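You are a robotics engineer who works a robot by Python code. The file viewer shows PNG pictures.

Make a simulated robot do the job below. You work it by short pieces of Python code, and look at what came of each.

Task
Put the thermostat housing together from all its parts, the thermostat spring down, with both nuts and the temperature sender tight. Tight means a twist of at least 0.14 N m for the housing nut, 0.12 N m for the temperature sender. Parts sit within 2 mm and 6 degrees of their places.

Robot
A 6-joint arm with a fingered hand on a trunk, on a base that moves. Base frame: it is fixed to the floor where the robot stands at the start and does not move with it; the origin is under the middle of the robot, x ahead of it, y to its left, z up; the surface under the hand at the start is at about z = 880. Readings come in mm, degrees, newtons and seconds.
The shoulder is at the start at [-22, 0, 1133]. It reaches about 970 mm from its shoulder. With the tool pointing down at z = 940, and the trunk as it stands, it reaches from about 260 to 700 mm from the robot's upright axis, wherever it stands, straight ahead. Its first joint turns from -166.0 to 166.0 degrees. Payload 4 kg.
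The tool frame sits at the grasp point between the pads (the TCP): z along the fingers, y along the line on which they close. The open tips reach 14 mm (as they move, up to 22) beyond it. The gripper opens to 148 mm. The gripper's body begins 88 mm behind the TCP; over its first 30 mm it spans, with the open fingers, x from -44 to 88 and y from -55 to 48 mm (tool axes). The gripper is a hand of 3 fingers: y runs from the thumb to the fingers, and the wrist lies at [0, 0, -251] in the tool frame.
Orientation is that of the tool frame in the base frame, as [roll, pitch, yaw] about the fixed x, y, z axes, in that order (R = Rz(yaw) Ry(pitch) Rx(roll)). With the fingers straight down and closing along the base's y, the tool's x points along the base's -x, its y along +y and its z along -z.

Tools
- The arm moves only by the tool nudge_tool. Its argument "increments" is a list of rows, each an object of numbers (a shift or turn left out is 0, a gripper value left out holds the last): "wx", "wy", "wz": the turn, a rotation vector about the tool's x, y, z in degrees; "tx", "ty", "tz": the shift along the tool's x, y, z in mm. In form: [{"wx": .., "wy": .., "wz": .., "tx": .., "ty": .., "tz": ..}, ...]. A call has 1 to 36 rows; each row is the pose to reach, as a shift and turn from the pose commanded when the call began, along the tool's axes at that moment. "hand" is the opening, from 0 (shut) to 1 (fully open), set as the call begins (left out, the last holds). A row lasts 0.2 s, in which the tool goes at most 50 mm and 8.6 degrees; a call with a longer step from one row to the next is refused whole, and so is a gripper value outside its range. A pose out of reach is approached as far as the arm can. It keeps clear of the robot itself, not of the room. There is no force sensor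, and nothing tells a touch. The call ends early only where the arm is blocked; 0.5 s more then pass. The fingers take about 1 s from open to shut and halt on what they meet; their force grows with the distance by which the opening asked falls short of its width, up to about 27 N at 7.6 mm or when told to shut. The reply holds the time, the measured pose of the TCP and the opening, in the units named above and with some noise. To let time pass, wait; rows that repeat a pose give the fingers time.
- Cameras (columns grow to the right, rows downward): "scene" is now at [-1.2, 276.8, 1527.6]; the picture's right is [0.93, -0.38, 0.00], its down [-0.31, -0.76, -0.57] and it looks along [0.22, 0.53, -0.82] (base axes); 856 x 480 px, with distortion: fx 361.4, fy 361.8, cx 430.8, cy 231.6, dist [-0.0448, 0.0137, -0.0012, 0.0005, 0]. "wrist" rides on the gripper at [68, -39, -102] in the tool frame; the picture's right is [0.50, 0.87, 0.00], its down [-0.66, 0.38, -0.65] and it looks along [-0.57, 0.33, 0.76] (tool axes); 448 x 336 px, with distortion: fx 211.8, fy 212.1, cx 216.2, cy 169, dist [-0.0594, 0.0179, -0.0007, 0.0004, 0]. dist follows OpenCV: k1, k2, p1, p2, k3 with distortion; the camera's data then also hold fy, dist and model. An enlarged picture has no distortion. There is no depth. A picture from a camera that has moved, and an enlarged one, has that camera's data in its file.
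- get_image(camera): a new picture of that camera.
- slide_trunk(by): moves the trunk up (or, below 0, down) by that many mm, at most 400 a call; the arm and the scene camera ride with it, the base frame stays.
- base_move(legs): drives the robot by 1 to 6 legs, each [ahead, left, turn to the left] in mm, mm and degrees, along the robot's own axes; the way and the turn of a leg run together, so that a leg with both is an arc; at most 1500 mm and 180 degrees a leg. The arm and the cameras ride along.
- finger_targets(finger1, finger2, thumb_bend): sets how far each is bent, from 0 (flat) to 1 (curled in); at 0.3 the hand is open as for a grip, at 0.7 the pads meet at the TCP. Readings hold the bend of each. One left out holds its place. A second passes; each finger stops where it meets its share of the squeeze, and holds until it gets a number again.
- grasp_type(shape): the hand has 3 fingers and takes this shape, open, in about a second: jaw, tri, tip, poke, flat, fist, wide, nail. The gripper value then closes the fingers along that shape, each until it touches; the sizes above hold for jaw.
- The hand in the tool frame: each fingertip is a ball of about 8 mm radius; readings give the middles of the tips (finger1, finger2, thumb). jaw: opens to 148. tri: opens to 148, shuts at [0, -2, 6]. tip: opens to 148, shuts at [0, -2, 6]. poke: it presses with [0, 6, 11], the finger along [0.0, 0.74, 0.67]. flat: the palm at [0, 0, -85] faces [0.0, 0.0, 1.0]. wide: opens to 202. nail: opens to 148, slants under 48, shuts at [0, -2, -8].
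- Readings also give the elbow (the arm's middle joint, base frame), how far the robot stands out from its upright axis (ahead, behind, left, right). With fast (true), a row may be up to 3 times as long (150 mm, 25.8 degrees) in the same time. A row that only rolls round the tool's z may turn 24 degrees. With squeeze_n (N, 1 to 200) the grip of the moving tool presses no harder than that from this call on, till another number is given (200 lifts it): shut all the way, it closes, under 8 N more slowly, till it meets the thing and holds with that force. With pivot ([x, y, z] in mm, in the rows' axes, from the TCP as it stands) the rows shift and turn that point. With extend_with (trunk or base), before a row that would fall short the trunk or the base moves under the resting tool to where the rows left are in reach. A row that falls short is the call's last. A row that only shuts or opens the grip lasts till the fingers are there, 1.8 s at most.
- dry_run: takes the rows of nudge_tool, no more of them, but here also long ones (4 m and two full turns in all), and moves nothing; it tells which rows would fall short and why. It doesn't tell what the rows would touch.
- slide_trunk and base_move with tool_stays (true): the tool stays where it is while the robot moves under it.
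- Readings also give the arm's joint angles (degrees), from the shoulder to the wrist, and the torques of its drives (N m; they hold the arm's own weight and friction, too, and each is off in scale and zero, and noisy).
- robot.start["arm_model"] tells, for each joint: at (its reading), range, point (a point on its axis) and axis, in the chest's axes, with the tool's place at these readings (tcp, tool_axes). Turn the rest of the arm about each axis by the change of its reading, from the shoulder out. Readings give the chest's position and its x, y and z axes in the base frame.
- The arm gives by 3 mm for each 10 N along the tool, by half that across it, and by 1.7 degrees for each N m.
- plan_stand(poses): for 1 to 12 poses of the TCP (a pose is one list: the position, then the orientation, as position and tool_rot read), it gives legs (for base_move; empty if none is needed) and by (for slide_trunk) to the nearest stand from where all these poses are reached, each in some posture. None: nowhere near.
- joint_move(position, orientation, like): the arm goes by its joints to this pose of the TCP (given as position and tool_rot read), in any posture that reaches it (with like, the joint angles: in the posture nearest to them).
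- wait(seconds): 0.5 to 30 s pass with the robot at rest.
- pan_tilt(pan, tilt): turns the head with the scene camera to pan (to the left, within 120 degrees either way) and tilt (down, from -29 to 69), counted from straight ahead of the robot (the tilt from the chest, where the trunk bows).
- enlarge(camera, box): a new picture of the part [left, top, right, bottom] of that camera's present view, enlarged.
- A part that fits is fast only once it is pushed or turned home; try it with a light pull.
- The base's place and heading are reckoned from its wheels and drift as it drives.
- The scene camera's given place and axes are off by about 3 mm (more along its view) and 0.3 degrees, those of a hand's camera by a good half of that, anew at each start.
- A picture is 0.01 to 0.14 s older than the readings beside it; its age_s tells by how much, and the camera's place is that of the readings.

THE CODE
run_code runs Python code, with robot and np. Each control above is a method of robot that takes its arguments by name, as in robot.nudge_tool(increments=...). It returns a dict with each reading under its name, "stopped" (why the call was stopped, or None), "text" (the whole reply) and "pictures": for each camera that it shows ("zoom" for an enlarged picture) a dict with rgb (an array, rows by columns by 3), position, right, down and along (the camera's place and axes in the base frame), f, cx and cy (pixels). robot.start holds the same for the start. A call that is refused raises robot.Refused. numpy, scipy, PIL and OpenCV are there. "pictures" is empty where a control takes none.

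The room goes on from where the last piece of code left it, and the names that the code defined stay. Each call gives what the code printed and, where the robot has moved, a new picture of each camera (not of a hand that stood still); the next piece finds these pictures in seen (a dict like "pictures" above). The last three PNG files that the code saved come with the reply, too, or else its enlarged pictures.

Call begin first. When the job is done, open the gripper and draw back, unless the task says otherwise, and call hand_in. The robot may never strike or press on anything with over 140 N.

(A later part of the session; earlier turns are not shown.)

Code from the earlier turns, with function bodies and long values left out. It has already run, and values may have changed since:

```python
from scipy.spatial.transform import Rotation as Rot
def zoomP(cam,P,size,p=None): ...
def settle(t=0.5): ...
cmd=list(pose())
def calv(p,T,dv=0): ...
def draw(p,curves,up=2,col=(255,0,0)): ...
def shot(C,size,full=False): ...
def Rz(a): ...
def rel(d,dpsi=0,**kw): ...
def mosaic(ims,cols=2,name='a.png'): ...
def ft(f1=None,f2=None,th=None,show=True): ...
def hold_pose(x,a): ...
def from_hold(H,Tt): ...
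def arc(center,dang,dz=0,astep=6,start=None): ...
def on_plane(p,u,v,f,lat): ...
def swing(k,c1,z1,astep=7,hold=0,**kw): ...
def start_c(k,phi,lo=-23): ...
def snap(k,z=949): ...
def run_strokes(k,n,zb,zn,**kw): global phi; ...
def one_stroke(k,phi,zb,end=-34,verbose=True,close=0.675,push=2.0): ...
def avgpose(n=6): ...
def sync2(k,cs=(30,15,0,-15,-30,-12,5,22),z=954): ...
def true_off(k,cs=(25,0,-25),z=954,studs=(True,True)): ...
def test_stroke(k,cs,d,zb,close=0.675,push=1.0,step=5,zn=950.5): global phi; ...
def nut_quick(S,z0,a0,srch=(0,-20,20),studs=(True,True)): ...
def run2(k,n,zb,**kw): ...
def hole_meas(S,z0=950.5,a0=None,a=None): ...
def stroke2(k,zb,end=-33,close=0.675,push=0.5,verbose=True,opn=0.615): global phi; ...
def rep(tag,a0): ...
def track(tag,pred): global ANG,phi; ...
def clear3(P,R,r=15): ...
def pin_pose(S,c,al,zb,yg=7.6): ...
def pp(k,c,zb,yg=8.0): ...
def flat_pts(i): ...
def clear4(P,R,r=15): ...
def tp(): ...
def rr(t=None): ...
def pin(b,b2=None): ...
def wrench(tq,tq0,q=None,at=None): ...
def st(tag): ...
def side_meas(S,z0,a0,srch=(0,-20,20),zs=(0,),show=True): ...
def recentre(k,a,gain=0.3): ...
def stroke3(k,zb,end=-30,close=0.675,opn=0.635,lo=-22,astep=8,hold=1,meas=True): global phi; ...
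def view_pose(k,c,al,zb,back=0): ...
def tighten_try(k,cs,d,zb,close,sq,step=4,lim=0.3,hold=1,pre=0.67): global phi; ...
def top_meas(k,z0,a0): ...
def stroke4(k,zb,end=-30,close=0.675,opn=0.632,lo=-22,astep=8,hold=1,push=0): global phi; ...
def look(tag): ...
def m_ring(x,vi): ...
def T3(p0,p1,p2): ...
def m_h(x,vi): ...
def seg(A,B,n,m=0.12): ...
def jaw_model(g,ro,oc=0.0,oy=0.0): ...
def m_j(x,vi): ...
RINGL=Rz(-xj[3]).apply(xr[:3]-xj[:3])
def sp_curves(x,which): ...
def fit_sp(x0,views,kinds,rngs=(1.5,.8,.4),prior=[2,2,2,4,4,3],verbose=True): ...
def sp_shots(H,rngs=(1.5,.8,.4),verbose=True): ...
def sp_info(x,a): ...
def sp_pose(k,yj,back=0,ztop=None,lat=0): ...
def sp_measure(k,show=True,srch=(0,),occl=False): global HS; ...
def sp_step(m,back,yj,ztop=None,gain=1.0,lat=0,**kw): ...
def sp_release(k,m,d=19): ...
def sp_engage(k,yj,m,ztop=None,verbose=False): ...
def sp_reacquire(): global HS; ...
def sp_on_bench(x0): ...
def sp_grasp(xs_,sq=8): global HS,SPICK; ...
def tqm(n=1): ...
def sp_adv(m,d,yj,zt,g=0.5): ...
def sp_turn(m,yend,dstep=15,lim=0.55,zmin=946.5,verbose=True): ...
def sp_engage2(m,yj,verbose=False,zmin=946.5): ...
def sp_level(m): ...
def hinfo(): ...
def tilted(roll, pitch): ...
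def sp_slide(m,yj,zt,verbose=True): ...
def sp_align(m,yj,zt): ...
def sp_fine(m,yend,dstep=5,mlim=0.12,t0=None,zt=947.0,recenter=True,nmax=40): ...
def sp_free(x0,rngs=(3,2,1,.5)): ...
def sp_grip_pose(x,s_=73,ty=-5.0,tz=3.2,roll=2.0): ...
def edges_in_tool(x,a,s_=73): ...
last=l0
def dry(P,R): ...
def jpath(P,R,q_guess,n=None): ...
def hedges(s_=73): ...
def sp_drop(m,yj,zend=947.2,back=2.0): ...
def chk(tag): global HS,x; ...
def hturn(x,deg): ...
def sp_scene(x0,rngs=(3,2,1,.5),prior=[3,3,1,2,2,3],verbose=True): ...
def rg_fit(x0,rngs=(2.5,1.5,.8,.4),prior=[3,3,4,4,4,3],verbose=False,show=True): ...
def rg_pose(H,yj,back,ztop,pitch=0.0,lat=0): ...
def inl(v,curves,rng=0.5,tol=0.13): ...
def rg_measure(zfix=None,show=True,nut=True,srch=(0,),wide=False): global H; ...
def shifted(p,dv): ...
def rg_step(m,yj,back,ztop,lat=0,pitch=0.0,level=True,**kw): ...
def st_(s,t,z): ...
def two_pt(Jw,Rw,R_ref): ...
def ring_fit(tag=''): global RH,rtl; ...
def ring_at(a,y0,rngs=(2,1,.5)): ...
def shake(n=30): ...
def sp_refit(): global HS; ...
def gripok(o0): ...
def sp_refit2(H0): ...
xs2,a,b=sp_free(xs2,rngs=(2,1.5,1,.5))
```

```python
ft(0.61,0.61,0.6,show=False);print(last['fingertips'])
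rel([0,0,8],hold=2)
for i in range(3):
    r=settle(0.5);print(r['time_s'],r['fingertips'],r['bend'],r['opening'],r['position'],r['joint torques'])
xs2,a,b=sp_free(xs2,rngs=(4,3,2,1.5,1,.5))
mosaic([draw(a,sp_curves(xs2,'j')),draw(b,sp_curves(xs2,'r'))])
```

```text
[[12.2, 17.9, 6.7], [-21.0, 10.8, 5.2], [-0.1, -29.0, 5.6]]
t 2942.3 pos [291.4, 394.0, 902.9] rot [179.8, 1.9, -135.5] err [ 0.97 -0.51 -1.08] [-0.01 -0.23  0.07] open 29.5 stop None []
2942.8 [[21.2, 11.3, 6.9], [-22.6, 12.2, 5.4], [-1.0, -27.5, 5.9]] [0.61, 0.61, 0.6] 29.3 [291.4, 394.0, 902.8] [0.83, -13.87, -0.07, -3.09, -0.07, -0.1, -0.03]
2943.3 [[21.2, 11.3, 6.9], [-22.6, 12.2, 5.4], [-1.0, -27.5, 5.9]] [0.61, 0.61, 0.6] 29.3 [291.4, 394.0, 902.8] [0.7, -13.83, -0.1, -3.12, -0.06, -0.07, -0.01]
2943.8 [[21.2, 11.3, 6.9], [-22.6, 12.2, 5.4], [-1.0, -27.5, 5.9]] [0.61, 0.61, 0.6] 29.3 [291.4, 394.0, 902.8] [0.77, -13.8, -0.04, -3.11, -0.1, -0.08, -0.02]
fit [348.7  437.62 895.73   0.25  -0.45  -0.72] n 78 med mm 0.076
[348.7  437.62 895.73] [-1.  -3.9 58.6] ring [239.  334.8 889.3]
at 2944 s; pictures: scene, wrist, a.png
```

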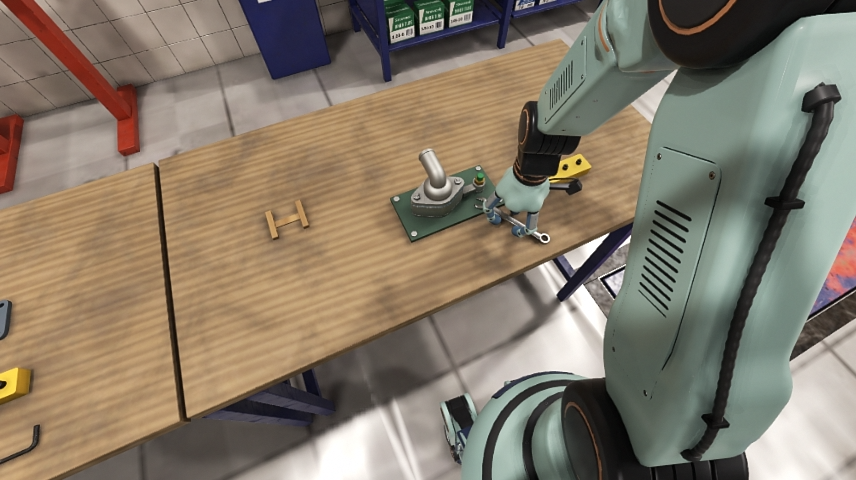

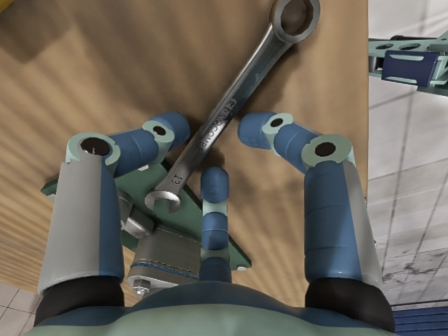

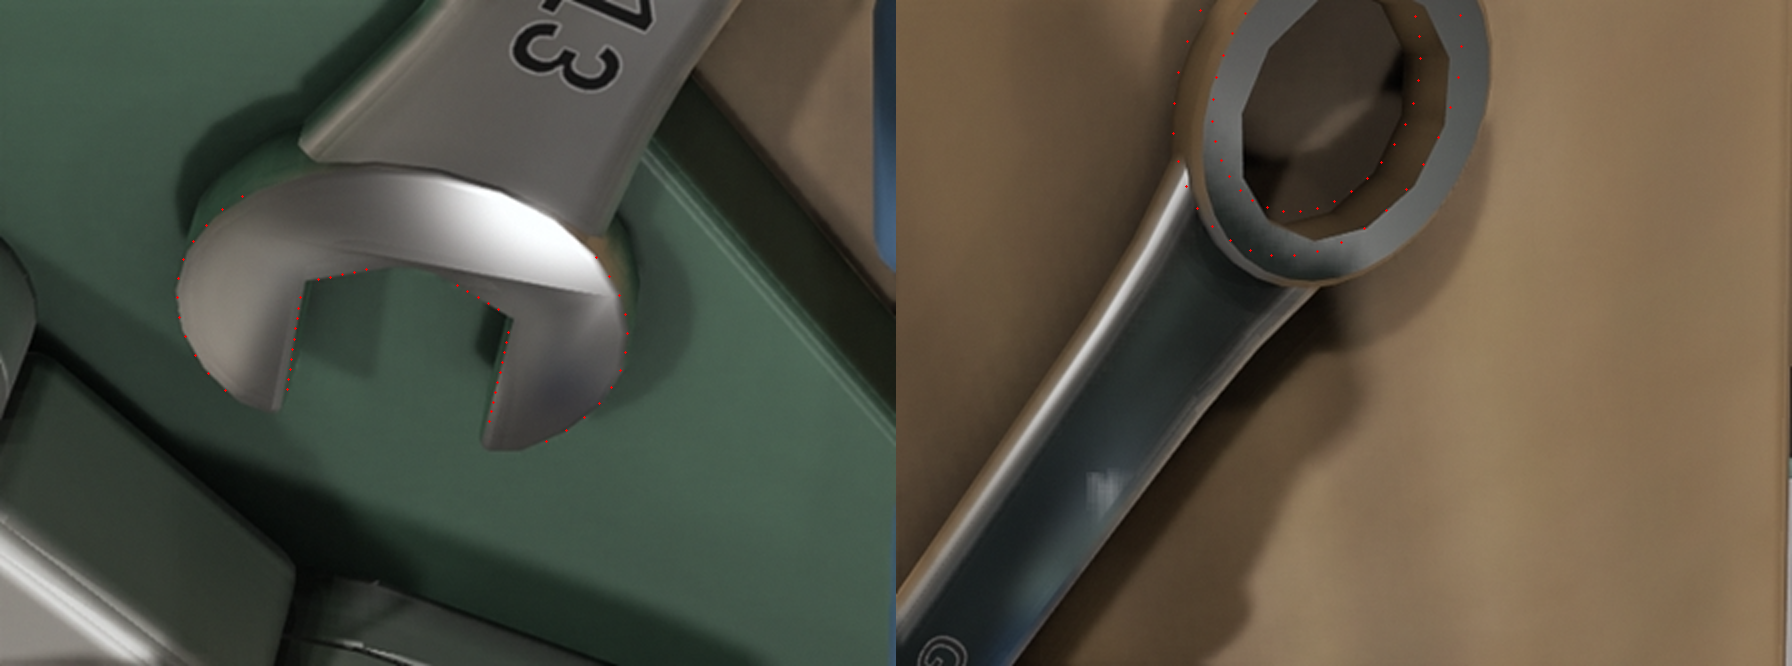

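```python
def sp_multi(x0,dys=(0,-1.2,1.2,-2.4,2.4),dps=(0,),rngs=(2.5,1.5,.8,.4)):
    a=shot(x0[:3],44);R0j=Rot.from_rotvec(x0[3:],degrees=True);b=calv(zoomP('wrist',x0[:3]+R0j.apply(RINGL),44,a['full']),a['T']);best=None
    for dp in dps:
        for dy in dys:
            xx=x0.copy();xx[3:]=(Rz(dy)*R0j*Rot.from_euler('y',dp,degrees=True)).as_rotvec(degrees=True)
            xx=fit_sp(xx,[a,b],'jr',rngs=rngs,prior=[1,1,1,4,4,3],verbose=False);sc=inl(a,sp_curves(xx,'j'))+inl(b,sp_curves(xx,'r'),.6,.2)
            if best is None or sc>best[0]: best=(sc,xx)
    x=best[1];R_=Rot.from_rotvec(x[3:],degrees=True);print('score',best[0],x[:3].round(2),R_.as_euler('xyz',degrees=True).round(1),'ring',(x[:3]+R_.apply(RINGL)).round(1));return x,a,b
ft(0.645,0.645,0.60,show=False);print(last['fingertips'])
xs2,a,b=sp_multi(xs2)
for s_ in (53,70,87): print(s_,edges_in_tool(xs2,a,s_))
mosaic([draw(a,sp_curves(xs2,'j')),draw(b,sp_curves(xs2,'r'))])
```

```text
[[17.1, 10.8, 6.2], [-17.5, 9.6, 5.6], [-1.0, -27.5, 5.9]]
score 92 [348.76 437.82 895.59] [-1.  -3.5 57.6] ring [237.2 336.9 890.1]
53 [array([-18.8, -13.3,  12.6]), array([-19.3,  -1.3,  12.7])]
70 [array([ -1.9, -12.6,  13.2]), array([-2.3, -0.6, 13.2])]
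87 [array([ 15.1, -11.9,  13.7]), array([14.6,  0.1, 13.8])]
at 2945 s; pictures: scene, wrist, a.png
```

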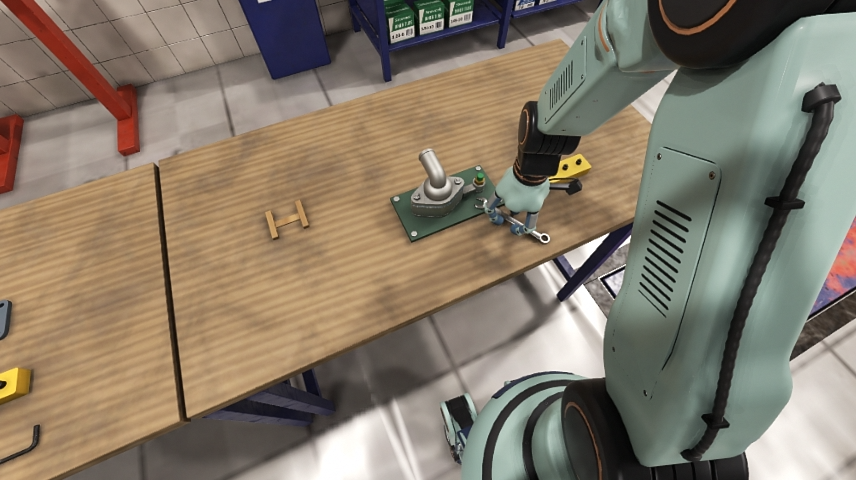

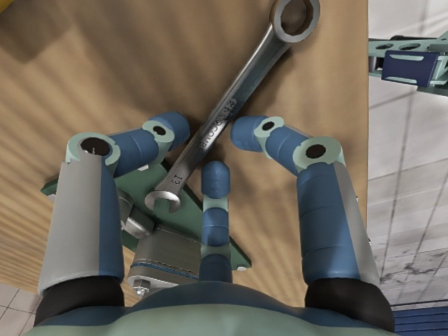

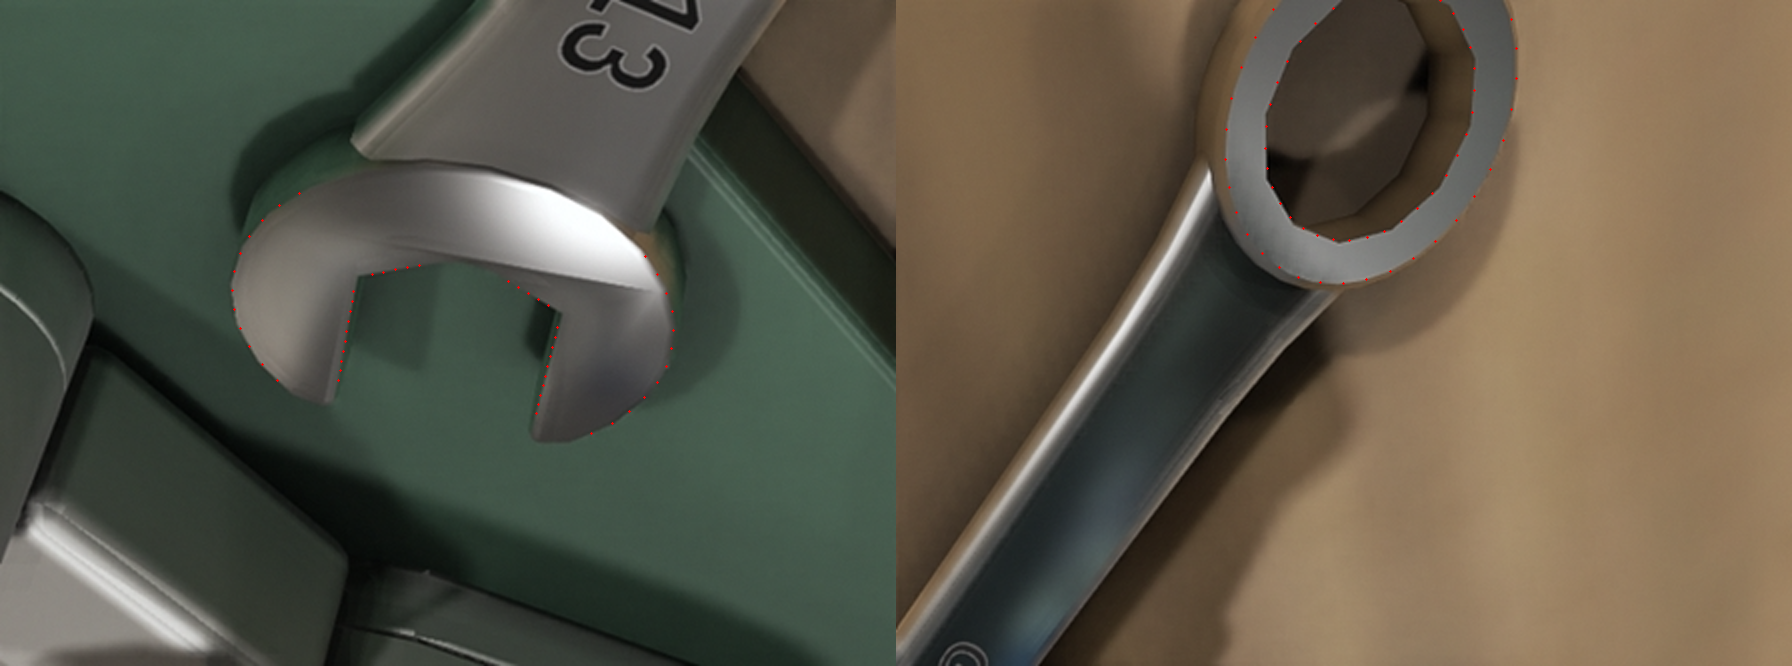

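```python
rel(cmd[1].apply([-2,-1.0,0])*[1,1,0]+[0,0,-3.5],dpsi=-2.3,hold=2)
for i in range(3):
    xs2,a,b=sp_free(xs2,rngs=(1.5,1,.5));E=np.array([np.mean(edges_in_tool(xs2,a,s_),0) for s_ in (53,70,87)]);print(E.round(1).tolist(),last['fingertips'])
    dz=E[1,2]-6.9
    if dz<0.35: break
    rel([0,0,-min(dz,1.5)],hold=2)
```

```text
t 2945.4 pos [292.1, 395.3, 899.8] rot [179.8, 1.9, -137.6] err [-0.45  0.1  -0.68] [-0.01 -0.23  0.27] open 25.3 stop None []
fit [348.08 437.94 895.43  -0.03  -0.1    0.12] n 96 med mm 0.033
[348.08 437.94 895.43] [-1.1 -3.5 57.7] ring [236.8 336.8 889.7]
[[-17.3, -5.8, 9.5], [-0.4, -5.8, 10.0], [16.6, -5.7, 10.6]] [[17.1, 10.8, 6.2], [-17.5, 9.6, 5.6], [-1.0, -27.5, 5.9]]
t 2946.1 pos [292.9, 394.9, 896.5] rot [179.8, 1.9, -137.6] err [ 0.35 -0.3  -2.48] [-0.01 -0.23  0.27] open 25.3 stop None []
fit [348.54 437.73 895.28  -0.02   0.04  -0.06] n 95 med mm 0.032
[348.54 437.73 895.28] [-1.1 -3.5 57.6] ring [237.1 336.7 889.7]
[[-17.2, -5.8, 7.8], [-0.2, -5.8, 8.2], [16.8, -5.7, 8.8]] [[17.1, 10.8, 6.2], [-17.5, 9.6, 5.6], [-1.0, -27.5, 5.9]]
t 2946.8 pos [292.9, 395.9, 896.3] rot [179.8, 1.9, -137.6] err [ 0.35  0.7  -1.33] [-0.01 -0.23  0.27] open 25.3 stop None []
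fit [348.66 438.02 895.51   0.03  -0.01  -0.05] n 95 med mm 0.036
[348.66 438.02 895.51] [-1.  -3.5 57.6] ring [237.1 337.1 889.9]
[[-17.2, -5.7, 6.8], [-0.2, -5.7, 7.4], [16.8, -5.6, 7.8]] [[17.1, 10.8, 6.2], [-17.5, 9.6, 5.6], [-1.0, -27.5, 5.9]]
t 2947.5 pos [293.0, 395.9, 896.3] rot [179.8, 1.9, -137.6] err [ 0.45  0.7  -0.88] [-0.01 -0.23  0.27] open 25.3 stop None []
at 2948 s; pictures: scene, wrist, 5521_zoom.png, 5524_zoom.png, 5525_zoom.png
```

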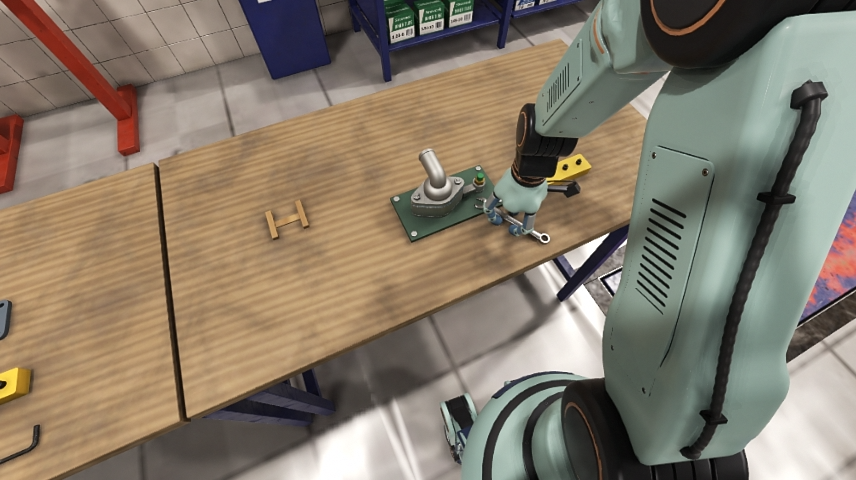

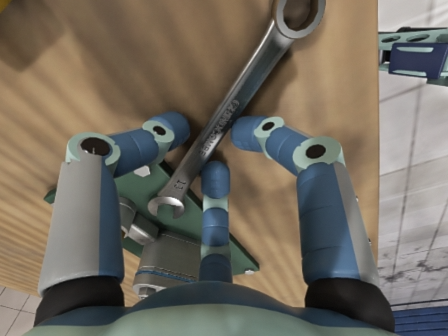

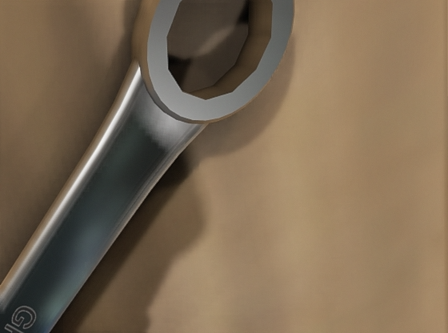

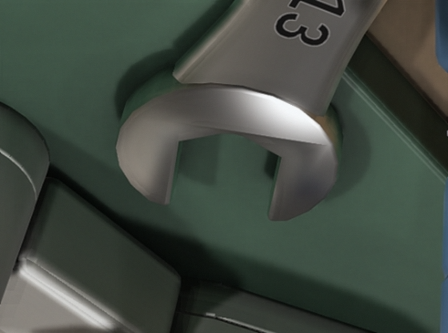

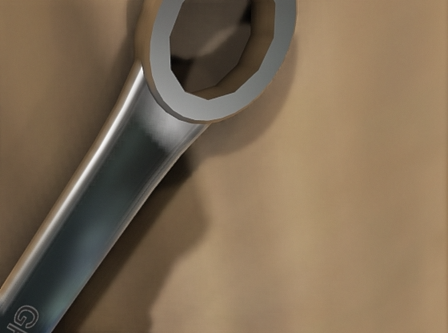

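```python
ft(th=0.68,show=False);print(last['fingertips'],last['bend'],last['opening'])
r=settle(0.5);print(r['fingertips'])
rel([0,0,6],step=2,hold=2)
for i in range(3):
    r=settle(0.5);print(r['time_s'],r['fingertips'],r['bend'],r['opening'])
HS=hold_pose(xs2,a)
x=chk('lifted');print([np.mean(hedges(s_),0).round(1).tolist() for s_ in (53,70,87)])
```

```text
[[16.9, 10.7, 6.6], [-17.5, 11.1, 5.5], [0.2, -12.7, 5.1]] [0.63, 0.64, 0.67] 14.4
[[16.7, 9.7, 5.1], [-16.9, 10.5, 6.5], [0.0, -14.2, 5.1]]
t 2950.5 pos [293.5, 395.7, 902.5] rot [179.8, 1.9, -137.6] err [ 0.95  0.5  -0.68] [-0.01 -0.23  0.27] open 14.4 stop None []
2951.0 [[16.7, 9.7, 5.1], [-16.9, 10.5, 6.5], [0.0, -14.2, 5.1]] [0.64, 0.64, 0.66] 14.4
2951.5 [[16.7, 9.7, 5.1], [-16.9, 10.5, 6.5], [0.0, -14.2, 5.1]] [0.64, 0.64, 0.66] 14.4
2952.0 [[16.7, 9.7, 5.1], [-16.9, 10.5, 6.5], [0.0, -14.2, 5.1]] [0.64, 0.64, 0.66] 14.4
lifted jaw [350.48 435.8  901.6 ] rpy [ 0.5 -6.7 55.7] | in tool [-70.03  -8.33   3.15] [   0.8   -4.8 -166.8]
     14.4 [[16.7, 9.7, 5.1], [-16.9, 10.5, 6.5], [0.0, -14.2, 5.1]] [0.77, -14.28, -0.2, -3.23, -0.09, -0.07, -0.01]
[[-17.4, -6.2, 8.8], [-0.4, -5.6, 10.1], [16.5, -5.0, 11.4]]
at 2952 s; pictures: scene, wrist, 5535_zoom.png, 5536_zoom.png
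```

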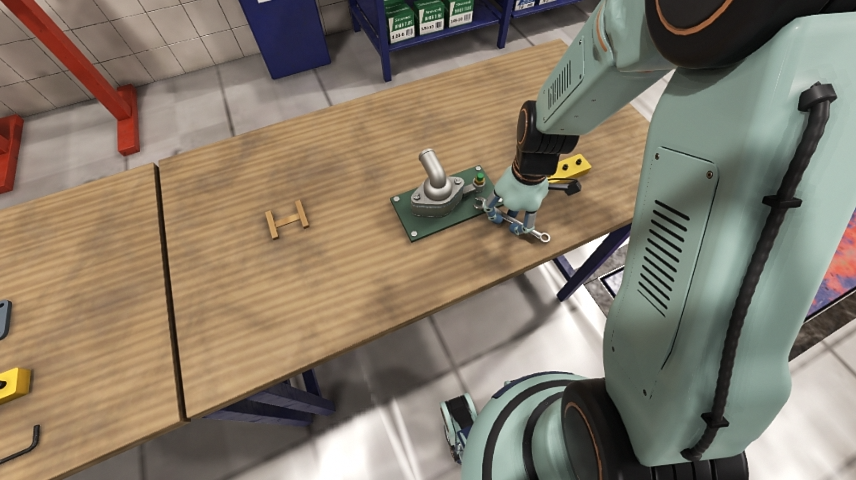

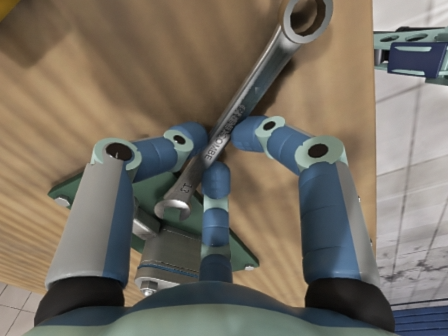

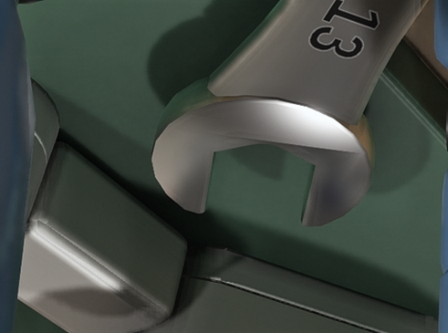

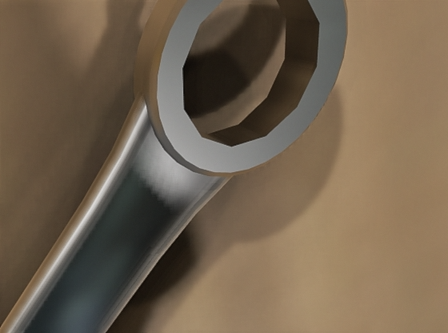

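```python
H0=hold_pose(xs2,{'T':(cmd[0]-[0,0,6.5],cmd[1])})
x,a,b=sp_refit2(H0);HS=sp_info(x,a);print([np.mean(hedges(s_),0).round(1).tolist() for s_ in (53,70,87)])
mosaic([draw(a,sp_curves(x,'j')),draw(b,sp_curves(x,'r'))])
```

```text
59
jaw [350.51 435.74 900.62] rpy [-0.8 -2.9 55.4] | in tool [-69.98  -8.4    4.13] [  -0.5   -1.  -167. ]
[[-17.0, -6.1, 6.6], [-0.0, -5.4, 7.0], [16.9, -4.7, 7.3]]
at 2952 s; pictures: a.png
```

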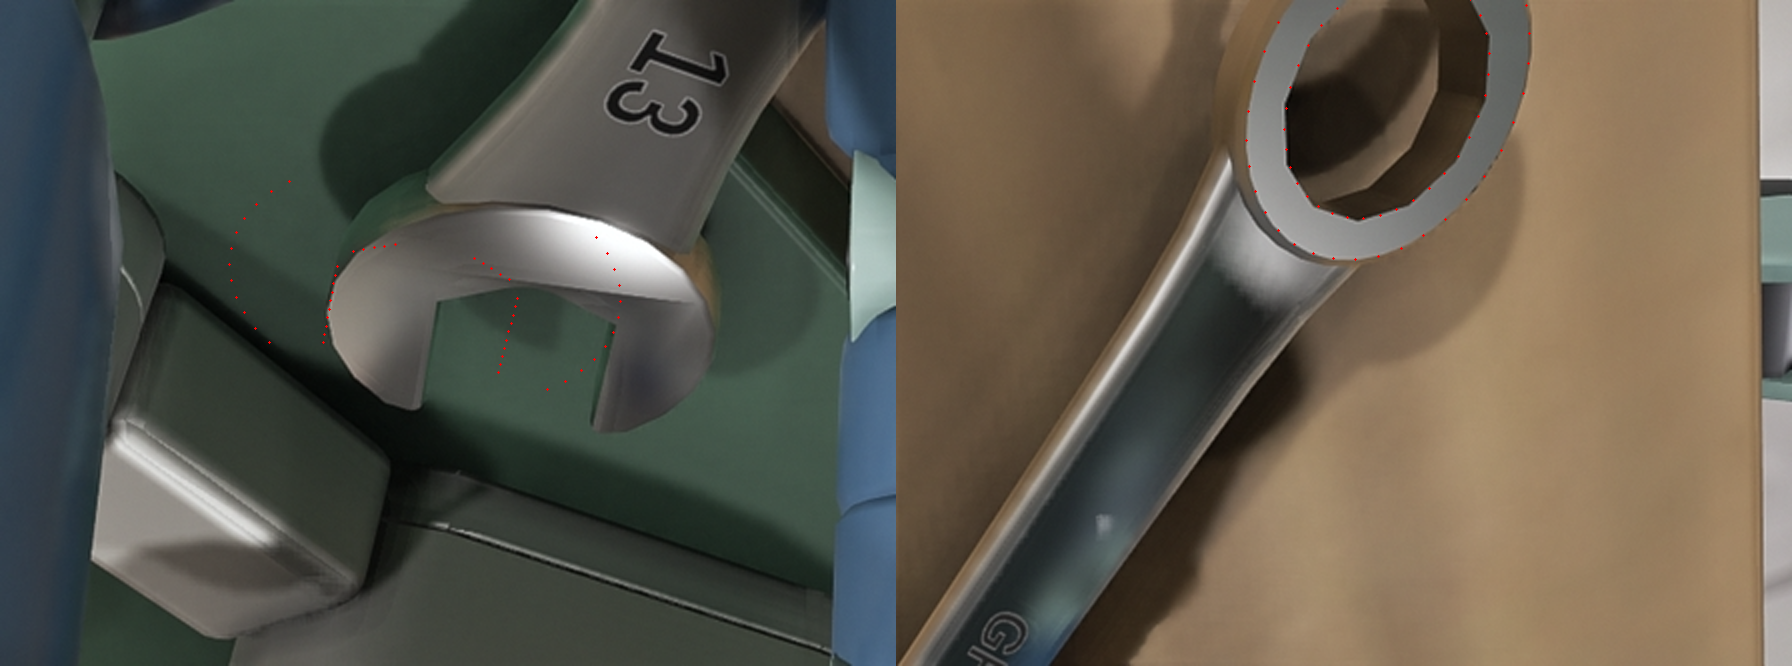

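```python
def sp_search(H0,dys=(0,2,4,6,-2),dzs=(0,2,-2),ab=None):
    if ab is None:
        x0=from_hold(H0,cmd);a=shot(x0[:3],54);x0=from_hold(H0,a['T']);b=calv(zoomP('wrist',x0[:3]+Rot.from_rotvec(x0[3:],degrees=True).apply(RINGL),50,a['full']),a['T'])
    else: a,b=ab
    best=None
    for dy in dys:
        for dz in dzs:
            for dyr in (0,0.5,1):
                # shift jaw by dy,dz; ring by the fraction dyr
                Rn=Rot.from_rotvec([0,np.degrees(dz*(1-dyr)/150),-np.degrees(dy*(1-dyr)/150)],degrees=True)*H0[1]
                xx=from_hold((H0[0]+[0,dy,dz],Rn),a['T'])
                xx=fit_sp(xx,[a,b],'jr',rngs=(2,1,.5),prior=[3,3,3,6,6,3],verbose=False);sc=(inl(a,sp_curves(xx,'j')),inl(b,sp_curves(xx,'r'),.6,.2))
                if best is None or sum(sc)>best[0]: best=(sum(sc),xx,sc)
    print(best[2]);return best[1],a,b
x,a,b=sp_search(HS);HS=sp_info(x,a);print([np.mean(hedges(s_),0).round(1).tolist() for s_ in (53,70,87)])
mosaic([draw(a,sp_curves(x,'j')),draw(b,sp_curves(x,'r'))])
```

```text
(46, 51)
jaw [345.15 441.82 901.54] rpy [-2.1 -2.7 58.6] | in tool [-70.17  -0.29   3.24] [  -1.7   -0.8 -163.9]
[[-17.2, -1.0, 5.8], [-0.2, -1.2, 6.2], [16.8, -1.5, 6.6]]
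at 2952 s; pictures: a.png
```

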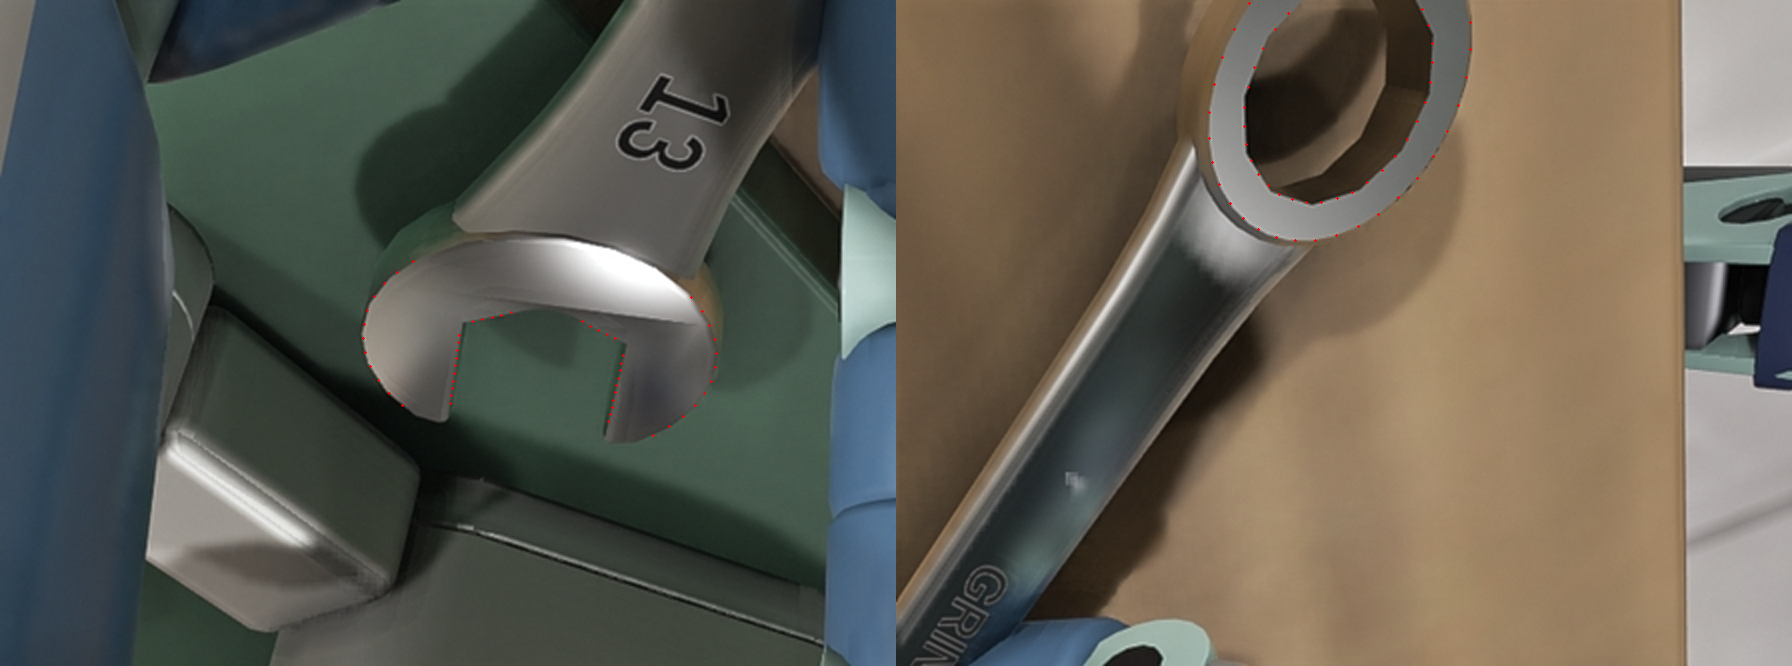

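```python
def chk2(tag=''):
    global HS,x
    x,a,b=sp_shots(HS,rngs=(2,1,.5),verbose=False);HS=hold_pose(x,a)
    print(tag,last['time_s'],'hold',HS[0].round(2),(Rot.from_euler('x',180,degrees=True)*HS[1]).as_euler('xyz',degrees=True).round(1),[np.mean(hedges(s_),0)[1:].round(1).tolist() for s_ in (53,70,87)],last['fingertips'],last['opening'],inl(a,sp_curves(x,'j')));return x
for i in range(4):
    shake(30);chk2('shake')
for i in range(3):
    for j in range(8): rel([0.5*(-1)**j,0,0],quiet=True,hold=2)
    chk2('short')
```

```text
shake 2958.1 hold [-70.17  -0.29   3.25] [  -1.6   -0.8 -163.9] [[-1.0, 5.8], [-1.2, 6.2], [-1.5, 6.6]] [[16.7, 9.7, 5.1], [-16.9, 10.5, 6.5], [0.0, -14.2, 5.1]] 14.4 46
shake 2964.3 hold [-70.17  -0.29   3.26] [  -1.6   -0.8 -163.9] [[-1.0, 5.9], [-1.2, 6.2], [-1.4, 6.6]] [[16.7, 9.7, 5.1], [-16.9, 10.5, 6.5], [0.0, -14.2, 5.1]] 14.4 43
shake 2970.8 hold [-70.17  -0.28   3.27] [  -1.6   -0.8 -163.9] [[-1.0, 5.8], [-1.2, 6.2], [-1.5, 6.6]] [[16.7, 9.7, 5.1], [-16.9, 10.5, 6.5], [0.0, -14.2, 5.1]] 14.4 46
shake 2976.9 hold [-70.17  -0.28   3.26] [  -1.6   -0.8 -163.9] [[-1.0, 5.8], [-1.2, 6.2], [-1.5, 6.6]] [[16.7, 9.7, 5.1], [-16.9, 10.5, 6.5], [0.0, -14.2, 5.1]] 14.4 45
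short 2982.5 hold [-70.18  -0.28   3.28] [  -1.6   -0.8 -163.8] [[-1.0, 5.8], [-1.2, 6.2], [-1.5, 6.6]] [[16.7, 9.7, 5.1], [-16.9, 10.5, 6.5], [0.0, -14.2, 5.1]] 14.4 44
short 2988.2 hold [-70.18  -0.28   3.28] [  -1.6   -0.8 -163.9] [[-1.0, 5.9], [-1.2, 6.2], [-1.4, 6.6]] [[16.7, 9.7, 5.1], [-16.9, 10.5, 6.5], [0.0, -14.2, 5.1]] 14.4 45
short 2993.8 hold [-70.18  -0.28   3.27] [  -1.6   -0.8 -163.9] [[-1.0, 5.8], [-1.2, 6.2], [-1.5, 6.6]] [[16.7, 9.7, 5.1], [-16.9, 10.5, 6.5], [0.0, -14.2, 5.1]] 14.4 45
at 2994 s; pictures: scene, wrist, 5581_zoom.png, 5591_zoom.png, 5592_zoom.png
```

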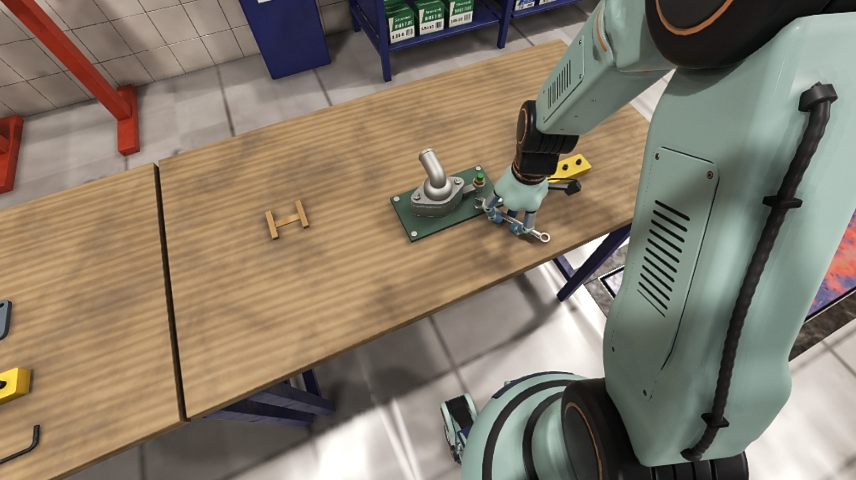

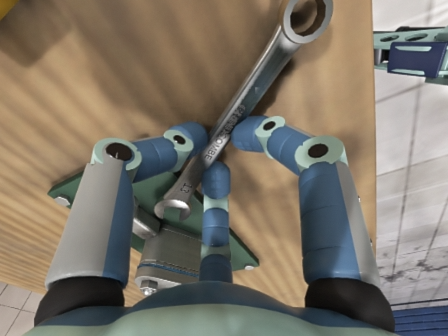

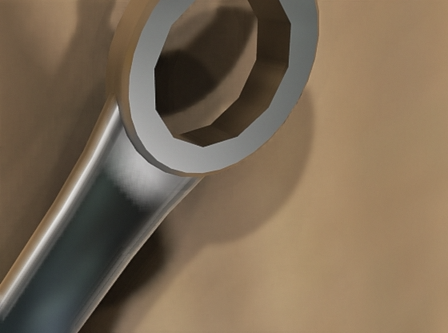

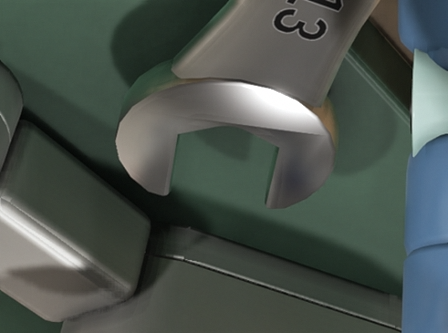

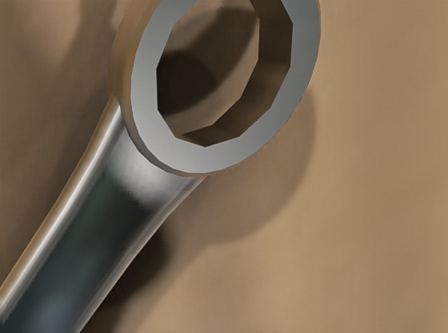

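```python
u_=Rz(58.6).apply([1,0,0])
rel([0,0,2],quiet=True);rel(u_*16,step=4,hold=2,quiet=True);chk2('start')
t0=tqm(3);h0=HS[0].copy()
for i in range(22):
    rel(u_*1.0,quiet=True,hold=1);F=wrench(last['joint torques'],t0);chk2(str(F.round(1)))
    if np.linalg.norm(F[:2])>4.5 or np.linalg.norm(HS[0]-h0)>1.0 or abs(last['opening']-14.4)>1.2: break
```

```text
start 2995.8 hold [-70.18  -0.24   3.27] [  -1.6   -0.8 -163.8] [[-1.0, 5.8], [-1.2, 6.2], [-1.4, 6.6]] [[16.7, 9.7, 5.1], [-16.9, 10.5, 6.5], [0.0, -14.2, 5.1]] 14.4 41
[ 0.4  0.3 -1.1] 2996.9 hold [-70.18  -0.25   3.3 ] [  -1.7   -0.8 -163.8] [[-1.0, 5.8], [-1.2, 6.2], [-1.5, 6.6]] [[16.7, 9.7, 5.1], [-16.9, 10.5, 6.5], [0.0, -14.2, 5.1]] 14.4 40
[ 0.1 -0.2 -1.2] 2997.6 hold [-70.18  -0.22   3.31] [  -1.7   -0.8 -163.8] [[-1.0, 5.8], [-1.2, 6.2], [-1.4, 6.6]] [[16.7, 9.7, 5.1], [-16.9, 10.5, 6.5], [0.0, -14.2, 5.1]] 14.4 38
[-0.   0.3  0. ] 2998.1 hold [-70.18  -0.22   3.32] [  -1.7   -0.7 -163.8] [[-1.0, 5.9], [-1.2, 6.2], [-1.4, 6.6]] [[16.7, 9.7, 5.1], [-16.9, 10.5, 6.5], [0.0, -14.2, 5.1]] 14.4 39
[-0.1  0.   0.4] 2998.8 hold [-70.18  -0.24   3.31] [  -1.7   -0.7 -163.8] [[-1.0, 5.8], [-1.2, 6.2], [-1.5, 6.6]] [[16.7, 9.7, 5.1], [-16.9, 10.5, 6.5], [0.0, -14.2, 5.1]] 14.4 33
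[ 0.1  0.2 -0.5] 2999.3 hold [-70.18  -0.22   3.31] [  -1.6   -0.8 -163.8] [[-1.0, 5.9], [-1.2, 6.2], [-1.4, 6.6]] [[16.7, 9.7, 5.1], [-16.9, 10.5, 6.5], [0.0, -14.2, 5.1]] 14.4 34
[ 0.1  0.2 -0.4] 2999.8 hold [-70.17  -0.22   3.3 ] [  -1.6   -0.8 -163.8] [[-1.0, 5.9], [-1.2, 6.2], [-1.4, 6.6]] [[16.7, 9.7, 5.1], [-16.9, 10.5, 6.5], [0.0, -14.2, 5.1]] 14.4 31
[-0.2  0.1  0.1] 3000.3 hold [-70.18  -0.22   3.3 ] [  -1.5   -0.8 -163.8] [[-1.0, 5.9], [-1.2, 6.2], [-1.4, 6.6]] [[16.7, 9.7, 5.1], [-16.9, 10.5, 6.5], [0.0, -14.2, 5.1]] 14.4 30
[-0.   0.2 -0.8] 3000.8 hold [-70.18  -0.26   3.29] [  -1.7   -0.8 -163.8] [[-1.0, 5.8], [-1.2, 6.2], [-1.5, 6.6]] [[16.7, 9.7, 5.1], [-16.9, 10.5, 6.5], [0.0, -14.2, 5.1]] 14.4 28
[-0.  0.  0.] 3001.3 hold [-70.18  -0.26   3.3 ] [  -1.7   -0.8 -163.8] [[-1.0, 5.8], [-1.2, 6.2], [-1.5, 6.6]] [[16.7, 9.7, 5.1], [-16.9, 10.5, 6.5], [0.0, -14.2, 5.1]] 14.4 27
[ 0.3  0.4 -0.4] 3001.8 hold [-70.19  -0.26   3.3 ] [  -1.8   -0.7 -163.8] [[-1.0, 5.8], [-1.2, 6.2], [-1.5, 6.6]] [[16.7, 9.7, 5.1], [-16.9, 10.5, 6.5], [0.0, -14.2, 5.1]] 14.4 32
[1.4 1.  1.3] 3002.3 hold [-69.97   0.48   3.5 ] [  -1.6   -0.6 -163.2] [[-0.8, 5.9], [-1.3, 6.2], [-1.7, 6.6]] [[16.3, 9.0, 5.1], [-16.9, 10.5, 6.5], [0.0, -14.2, 5.1]] 14.3 27
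[ 2.   1.3 -0.3] 3002.8 hold [-69.72   0.61   3.47] [  -1.5   -0.6 -162.9] [[-1.0, 5.8], [-1.5, 6.2], [-1.9, 6.4]] [[16.3, 9.0, 5.1], [-16.9, 10.5, 6.5], [0.0, -14.2, 5.1]] 14.4 28
[ 3.5  3.2 -0.8] 3003.3 hold [-69.44   0.67   3.14] [  -1.3   -0.9 -162.8] [[-1.0, 5.8], [-1.5, 6.1], [-2.1, 6.5]] [[18.6, 9.0, 4.9], [-16.2, 9.7, 5.8], [0.0, -14.2, 5.1]] 14.4 29
at 3003 s; pictures: scene, wrist, 5648_zoom.png, 5651_zoom.png, 5652_zoom.png
```

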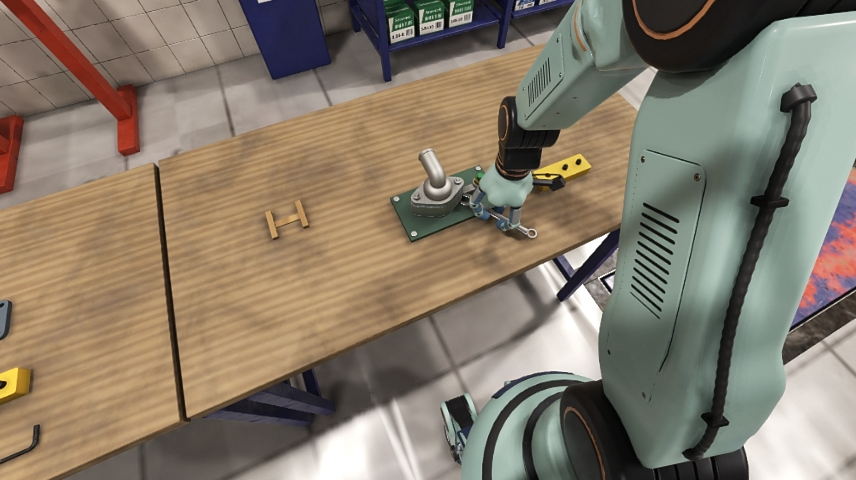

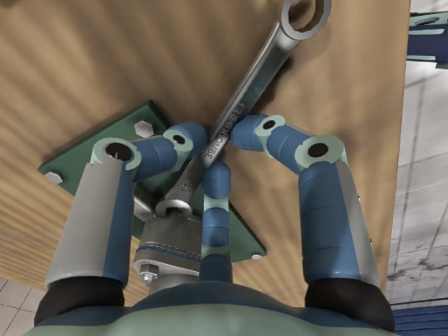

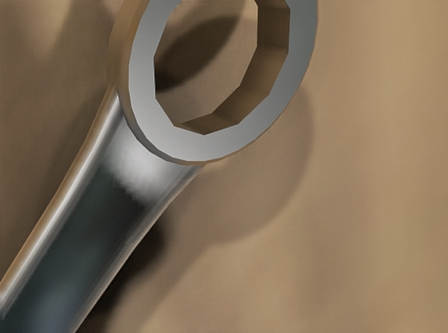

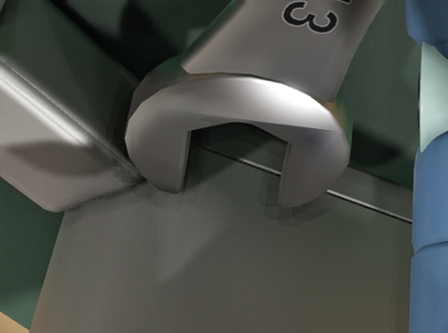

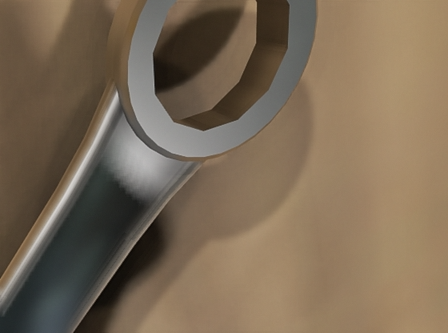

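```python
for i in range(3):
    settle(1.0);chk2(str(wrench(last['joint torques'],t0).round(1)))
rel(-u_*20,step=3,hold=2,quiet=True);chk2('back')
settle(2);chk2('back')
```

```text
[ 3.5  2.8 -0.2] 3004.3 hold [-69.33   0.65   3.04] [  -1.4   -1.  -162.8] [[-1.1, 5.7], [-1.6, 6.1], [-2.1, 6.5]] [[18.6, 9.0, 4.9], [-16.2, 9.7, 5.8], [0.3, -15.1, 4.8]] 14.4 30
[3.4 2.6 0.1] 3005.3 hold [-69.33   0.66   3.05] [  -1.4   -1.  -162.8] [[-1.0, 5.8], [-1.6, 6.1], [-2.1, 6.5]] [[18.6, 9.0, 4.9], [-16.2, 9.7, 5.8], [0.3, -15.1, 4.8]] 14.4 30
[3.6 2.6 0.1] 3006.3 hold [-69.32   0.66   3.03] [  -1.3   -1.  -162.8] [[-1.0, 5.8], [-1.6, 6.2], [-2.1, 6.6]] [[18.6, 9.0, 4.9], [-16.2, 9.7, 5.8], [0.3, -15.1, 4.8]] 14.4 30
back 3008.5 hold [-70.17  -1.25   4.79] [   2.7   -2.8 -164.4] [[-1.4, 8.2], [-1.4, 8.8], [-1.5, 9.4]] [[16.5, 9.9, 6.9], [-16.6, 9.4, 7.3], [0.0, -14.0, 9.5]] 14.9 48
back 3010.5 hold [-70.28  -1.46   5.03] [   2.5   -2.8 -164.9] [[-1.1, 8.4], [-1.1, 9.0], [-1.0, 9.6]] [[16.5, 9.9, 6.9], [-16.6, 9.4, 7.3], [0.0, -14.0, 9.5]] 14.9 50
at 3010 s; pictures: scene, wrist, 5669_zoom.png, 5672_zoom.png, 5673_zoom.png
```

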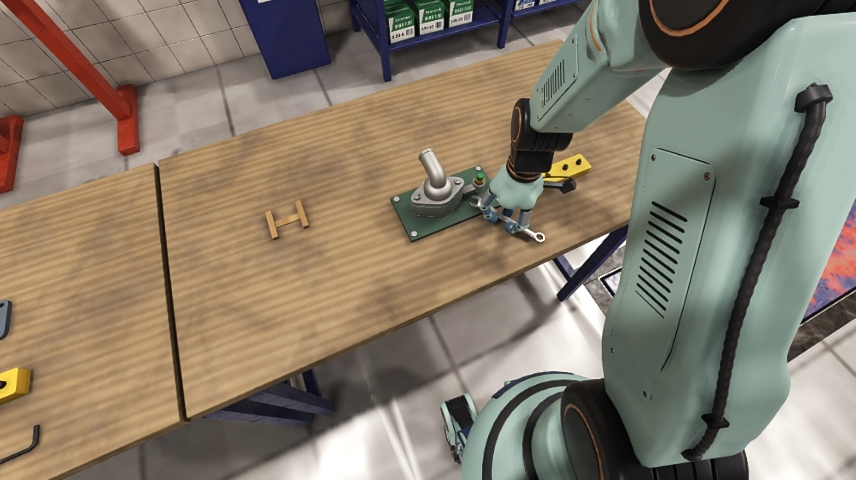

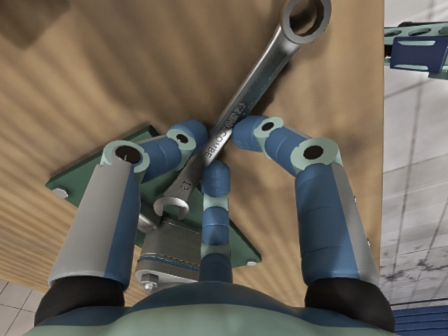

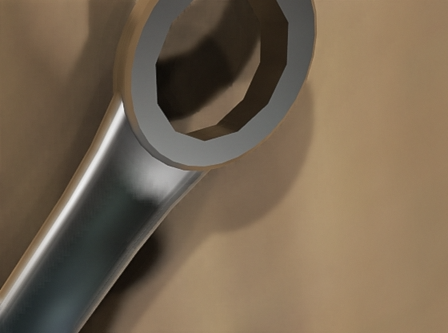

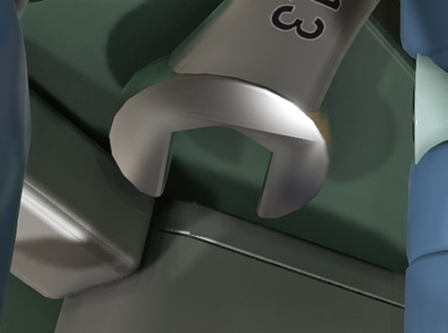

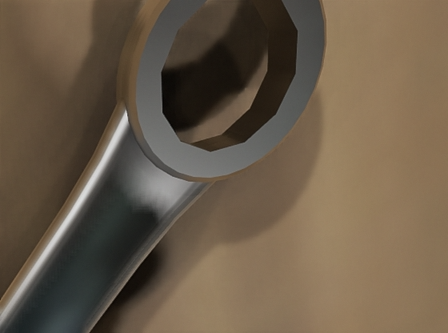

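```python
for i in range(4):
    settle(2);chk2('rest')
for i in range(2):
    shake(30);chk2('shake')
print(last['text'])
```

```text
rest 3012.5 hold [-70.27  -1.44   5.04] [   2.5   -2.8 -164.9] [[-1.1, 8.4], [-1.0, 9.0], [-1.0, 9.6]] [[16.5, 9.9, 6.9], [-16.6, 9.4, 7.3], [0.0, -14.0, 9.5]] 14.9 50
rest 3014.5 hold [-70.27  -1.44   5.04] [   2.5   -2.8 -164.9] [[-1.1, 8.4], [-1.0, 9.0], [-1.0, 9.6]] [[16.5, 9.9, 6.9], [-16.6, 9.4, 7.3], [0.0, -14.0, 9.5]] 14.9 51
rest 3016.5 hold [-70.27  -1.44   5.03] [   2.5   -2.8 -164.9] [[-1.1, 8.4], [-1.0, 9.0], [-1.0, 9.6]] [[16.5, 9.9, 6.9], [-16.6, 9.4, 7.3], [0.0, -14.0, 9.5]] 14.9 51
rest 3018.5 hold [-70.27  -1.44   5.04] [   2.5   -2.8 -164.9] [[-1.1, 8.4], [-1.0, 9.0], [-1.0, 9.6]] [[16.5, 9.9, 6.9], [-16.6, 9.4, 7.3], [0.0, -14.0, 9.5]] 14.9 50
shake 3024.7 hold [-70.28  -1.47   5.06] [   2.3   -2.7 -164.9] [[-1.1, 8.4], [-1.1, 9.0], [-1.0, 9.6]] [[16.5, 9.9, 6.9], [-16.6, 9.4, 7.3], [0.0, -14.0, 9.5]] 14.9 50
shake 3030.8 hold [-70.29  -1.47   5.02] [   2.3   -2.7 -164.9] [[-1.1, 8.4], [-1.0, 9.0], [-1.0, 9.6]] [[16.5, 9.9, 6.9], [-16.6, 9.4, 7.3], [0.0, -14.0, 9.5]] 14.9 49
time_s: 3030.8
position: [298.4, 403.5, 905.8]
tool_rot: [179.8, 1.9, -137.6]
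opening: 14.9
shape: fingers
bend: [0.63, 0.63, 0.69]
fingertips: [[16.5, 9.9, 6.9], [-16.6, 9.4, 7.3], [0.0, -14.0, 9.5]]
joint angles: [9.0, 20.6, 0.0, 125.7, 6.3, 25.8, -146.5]
joint torques: [0.83, -14.05, 0.0, -3.51, 0.0, -0.09, -0.06]
elbow: [104.0, 430.6, 1449.9]
joints allow a turn about the tool's z of: [320.0, -20.0]
trunk travel left (down, up): [-282.0, 35.0]
robot x, y, heading: [-80.1, 454.5, 0.4]
stands out: [424.0, 272.0, 348.0, 260.0]
chest position: [-128.7, 455.1, 1137.2]
chest axes: [[0.9923, 0.0081, -0.1237], [-0.0082, 1.0, 0.0], [0.1237, 0.001, 0.9923]]
head pan, tilt: [-14.9, 59.9]
at 3031 s; pictures: scene, wrist, 5694_zoom.png, 5697_zoom.png, 5698_zoom.png
```

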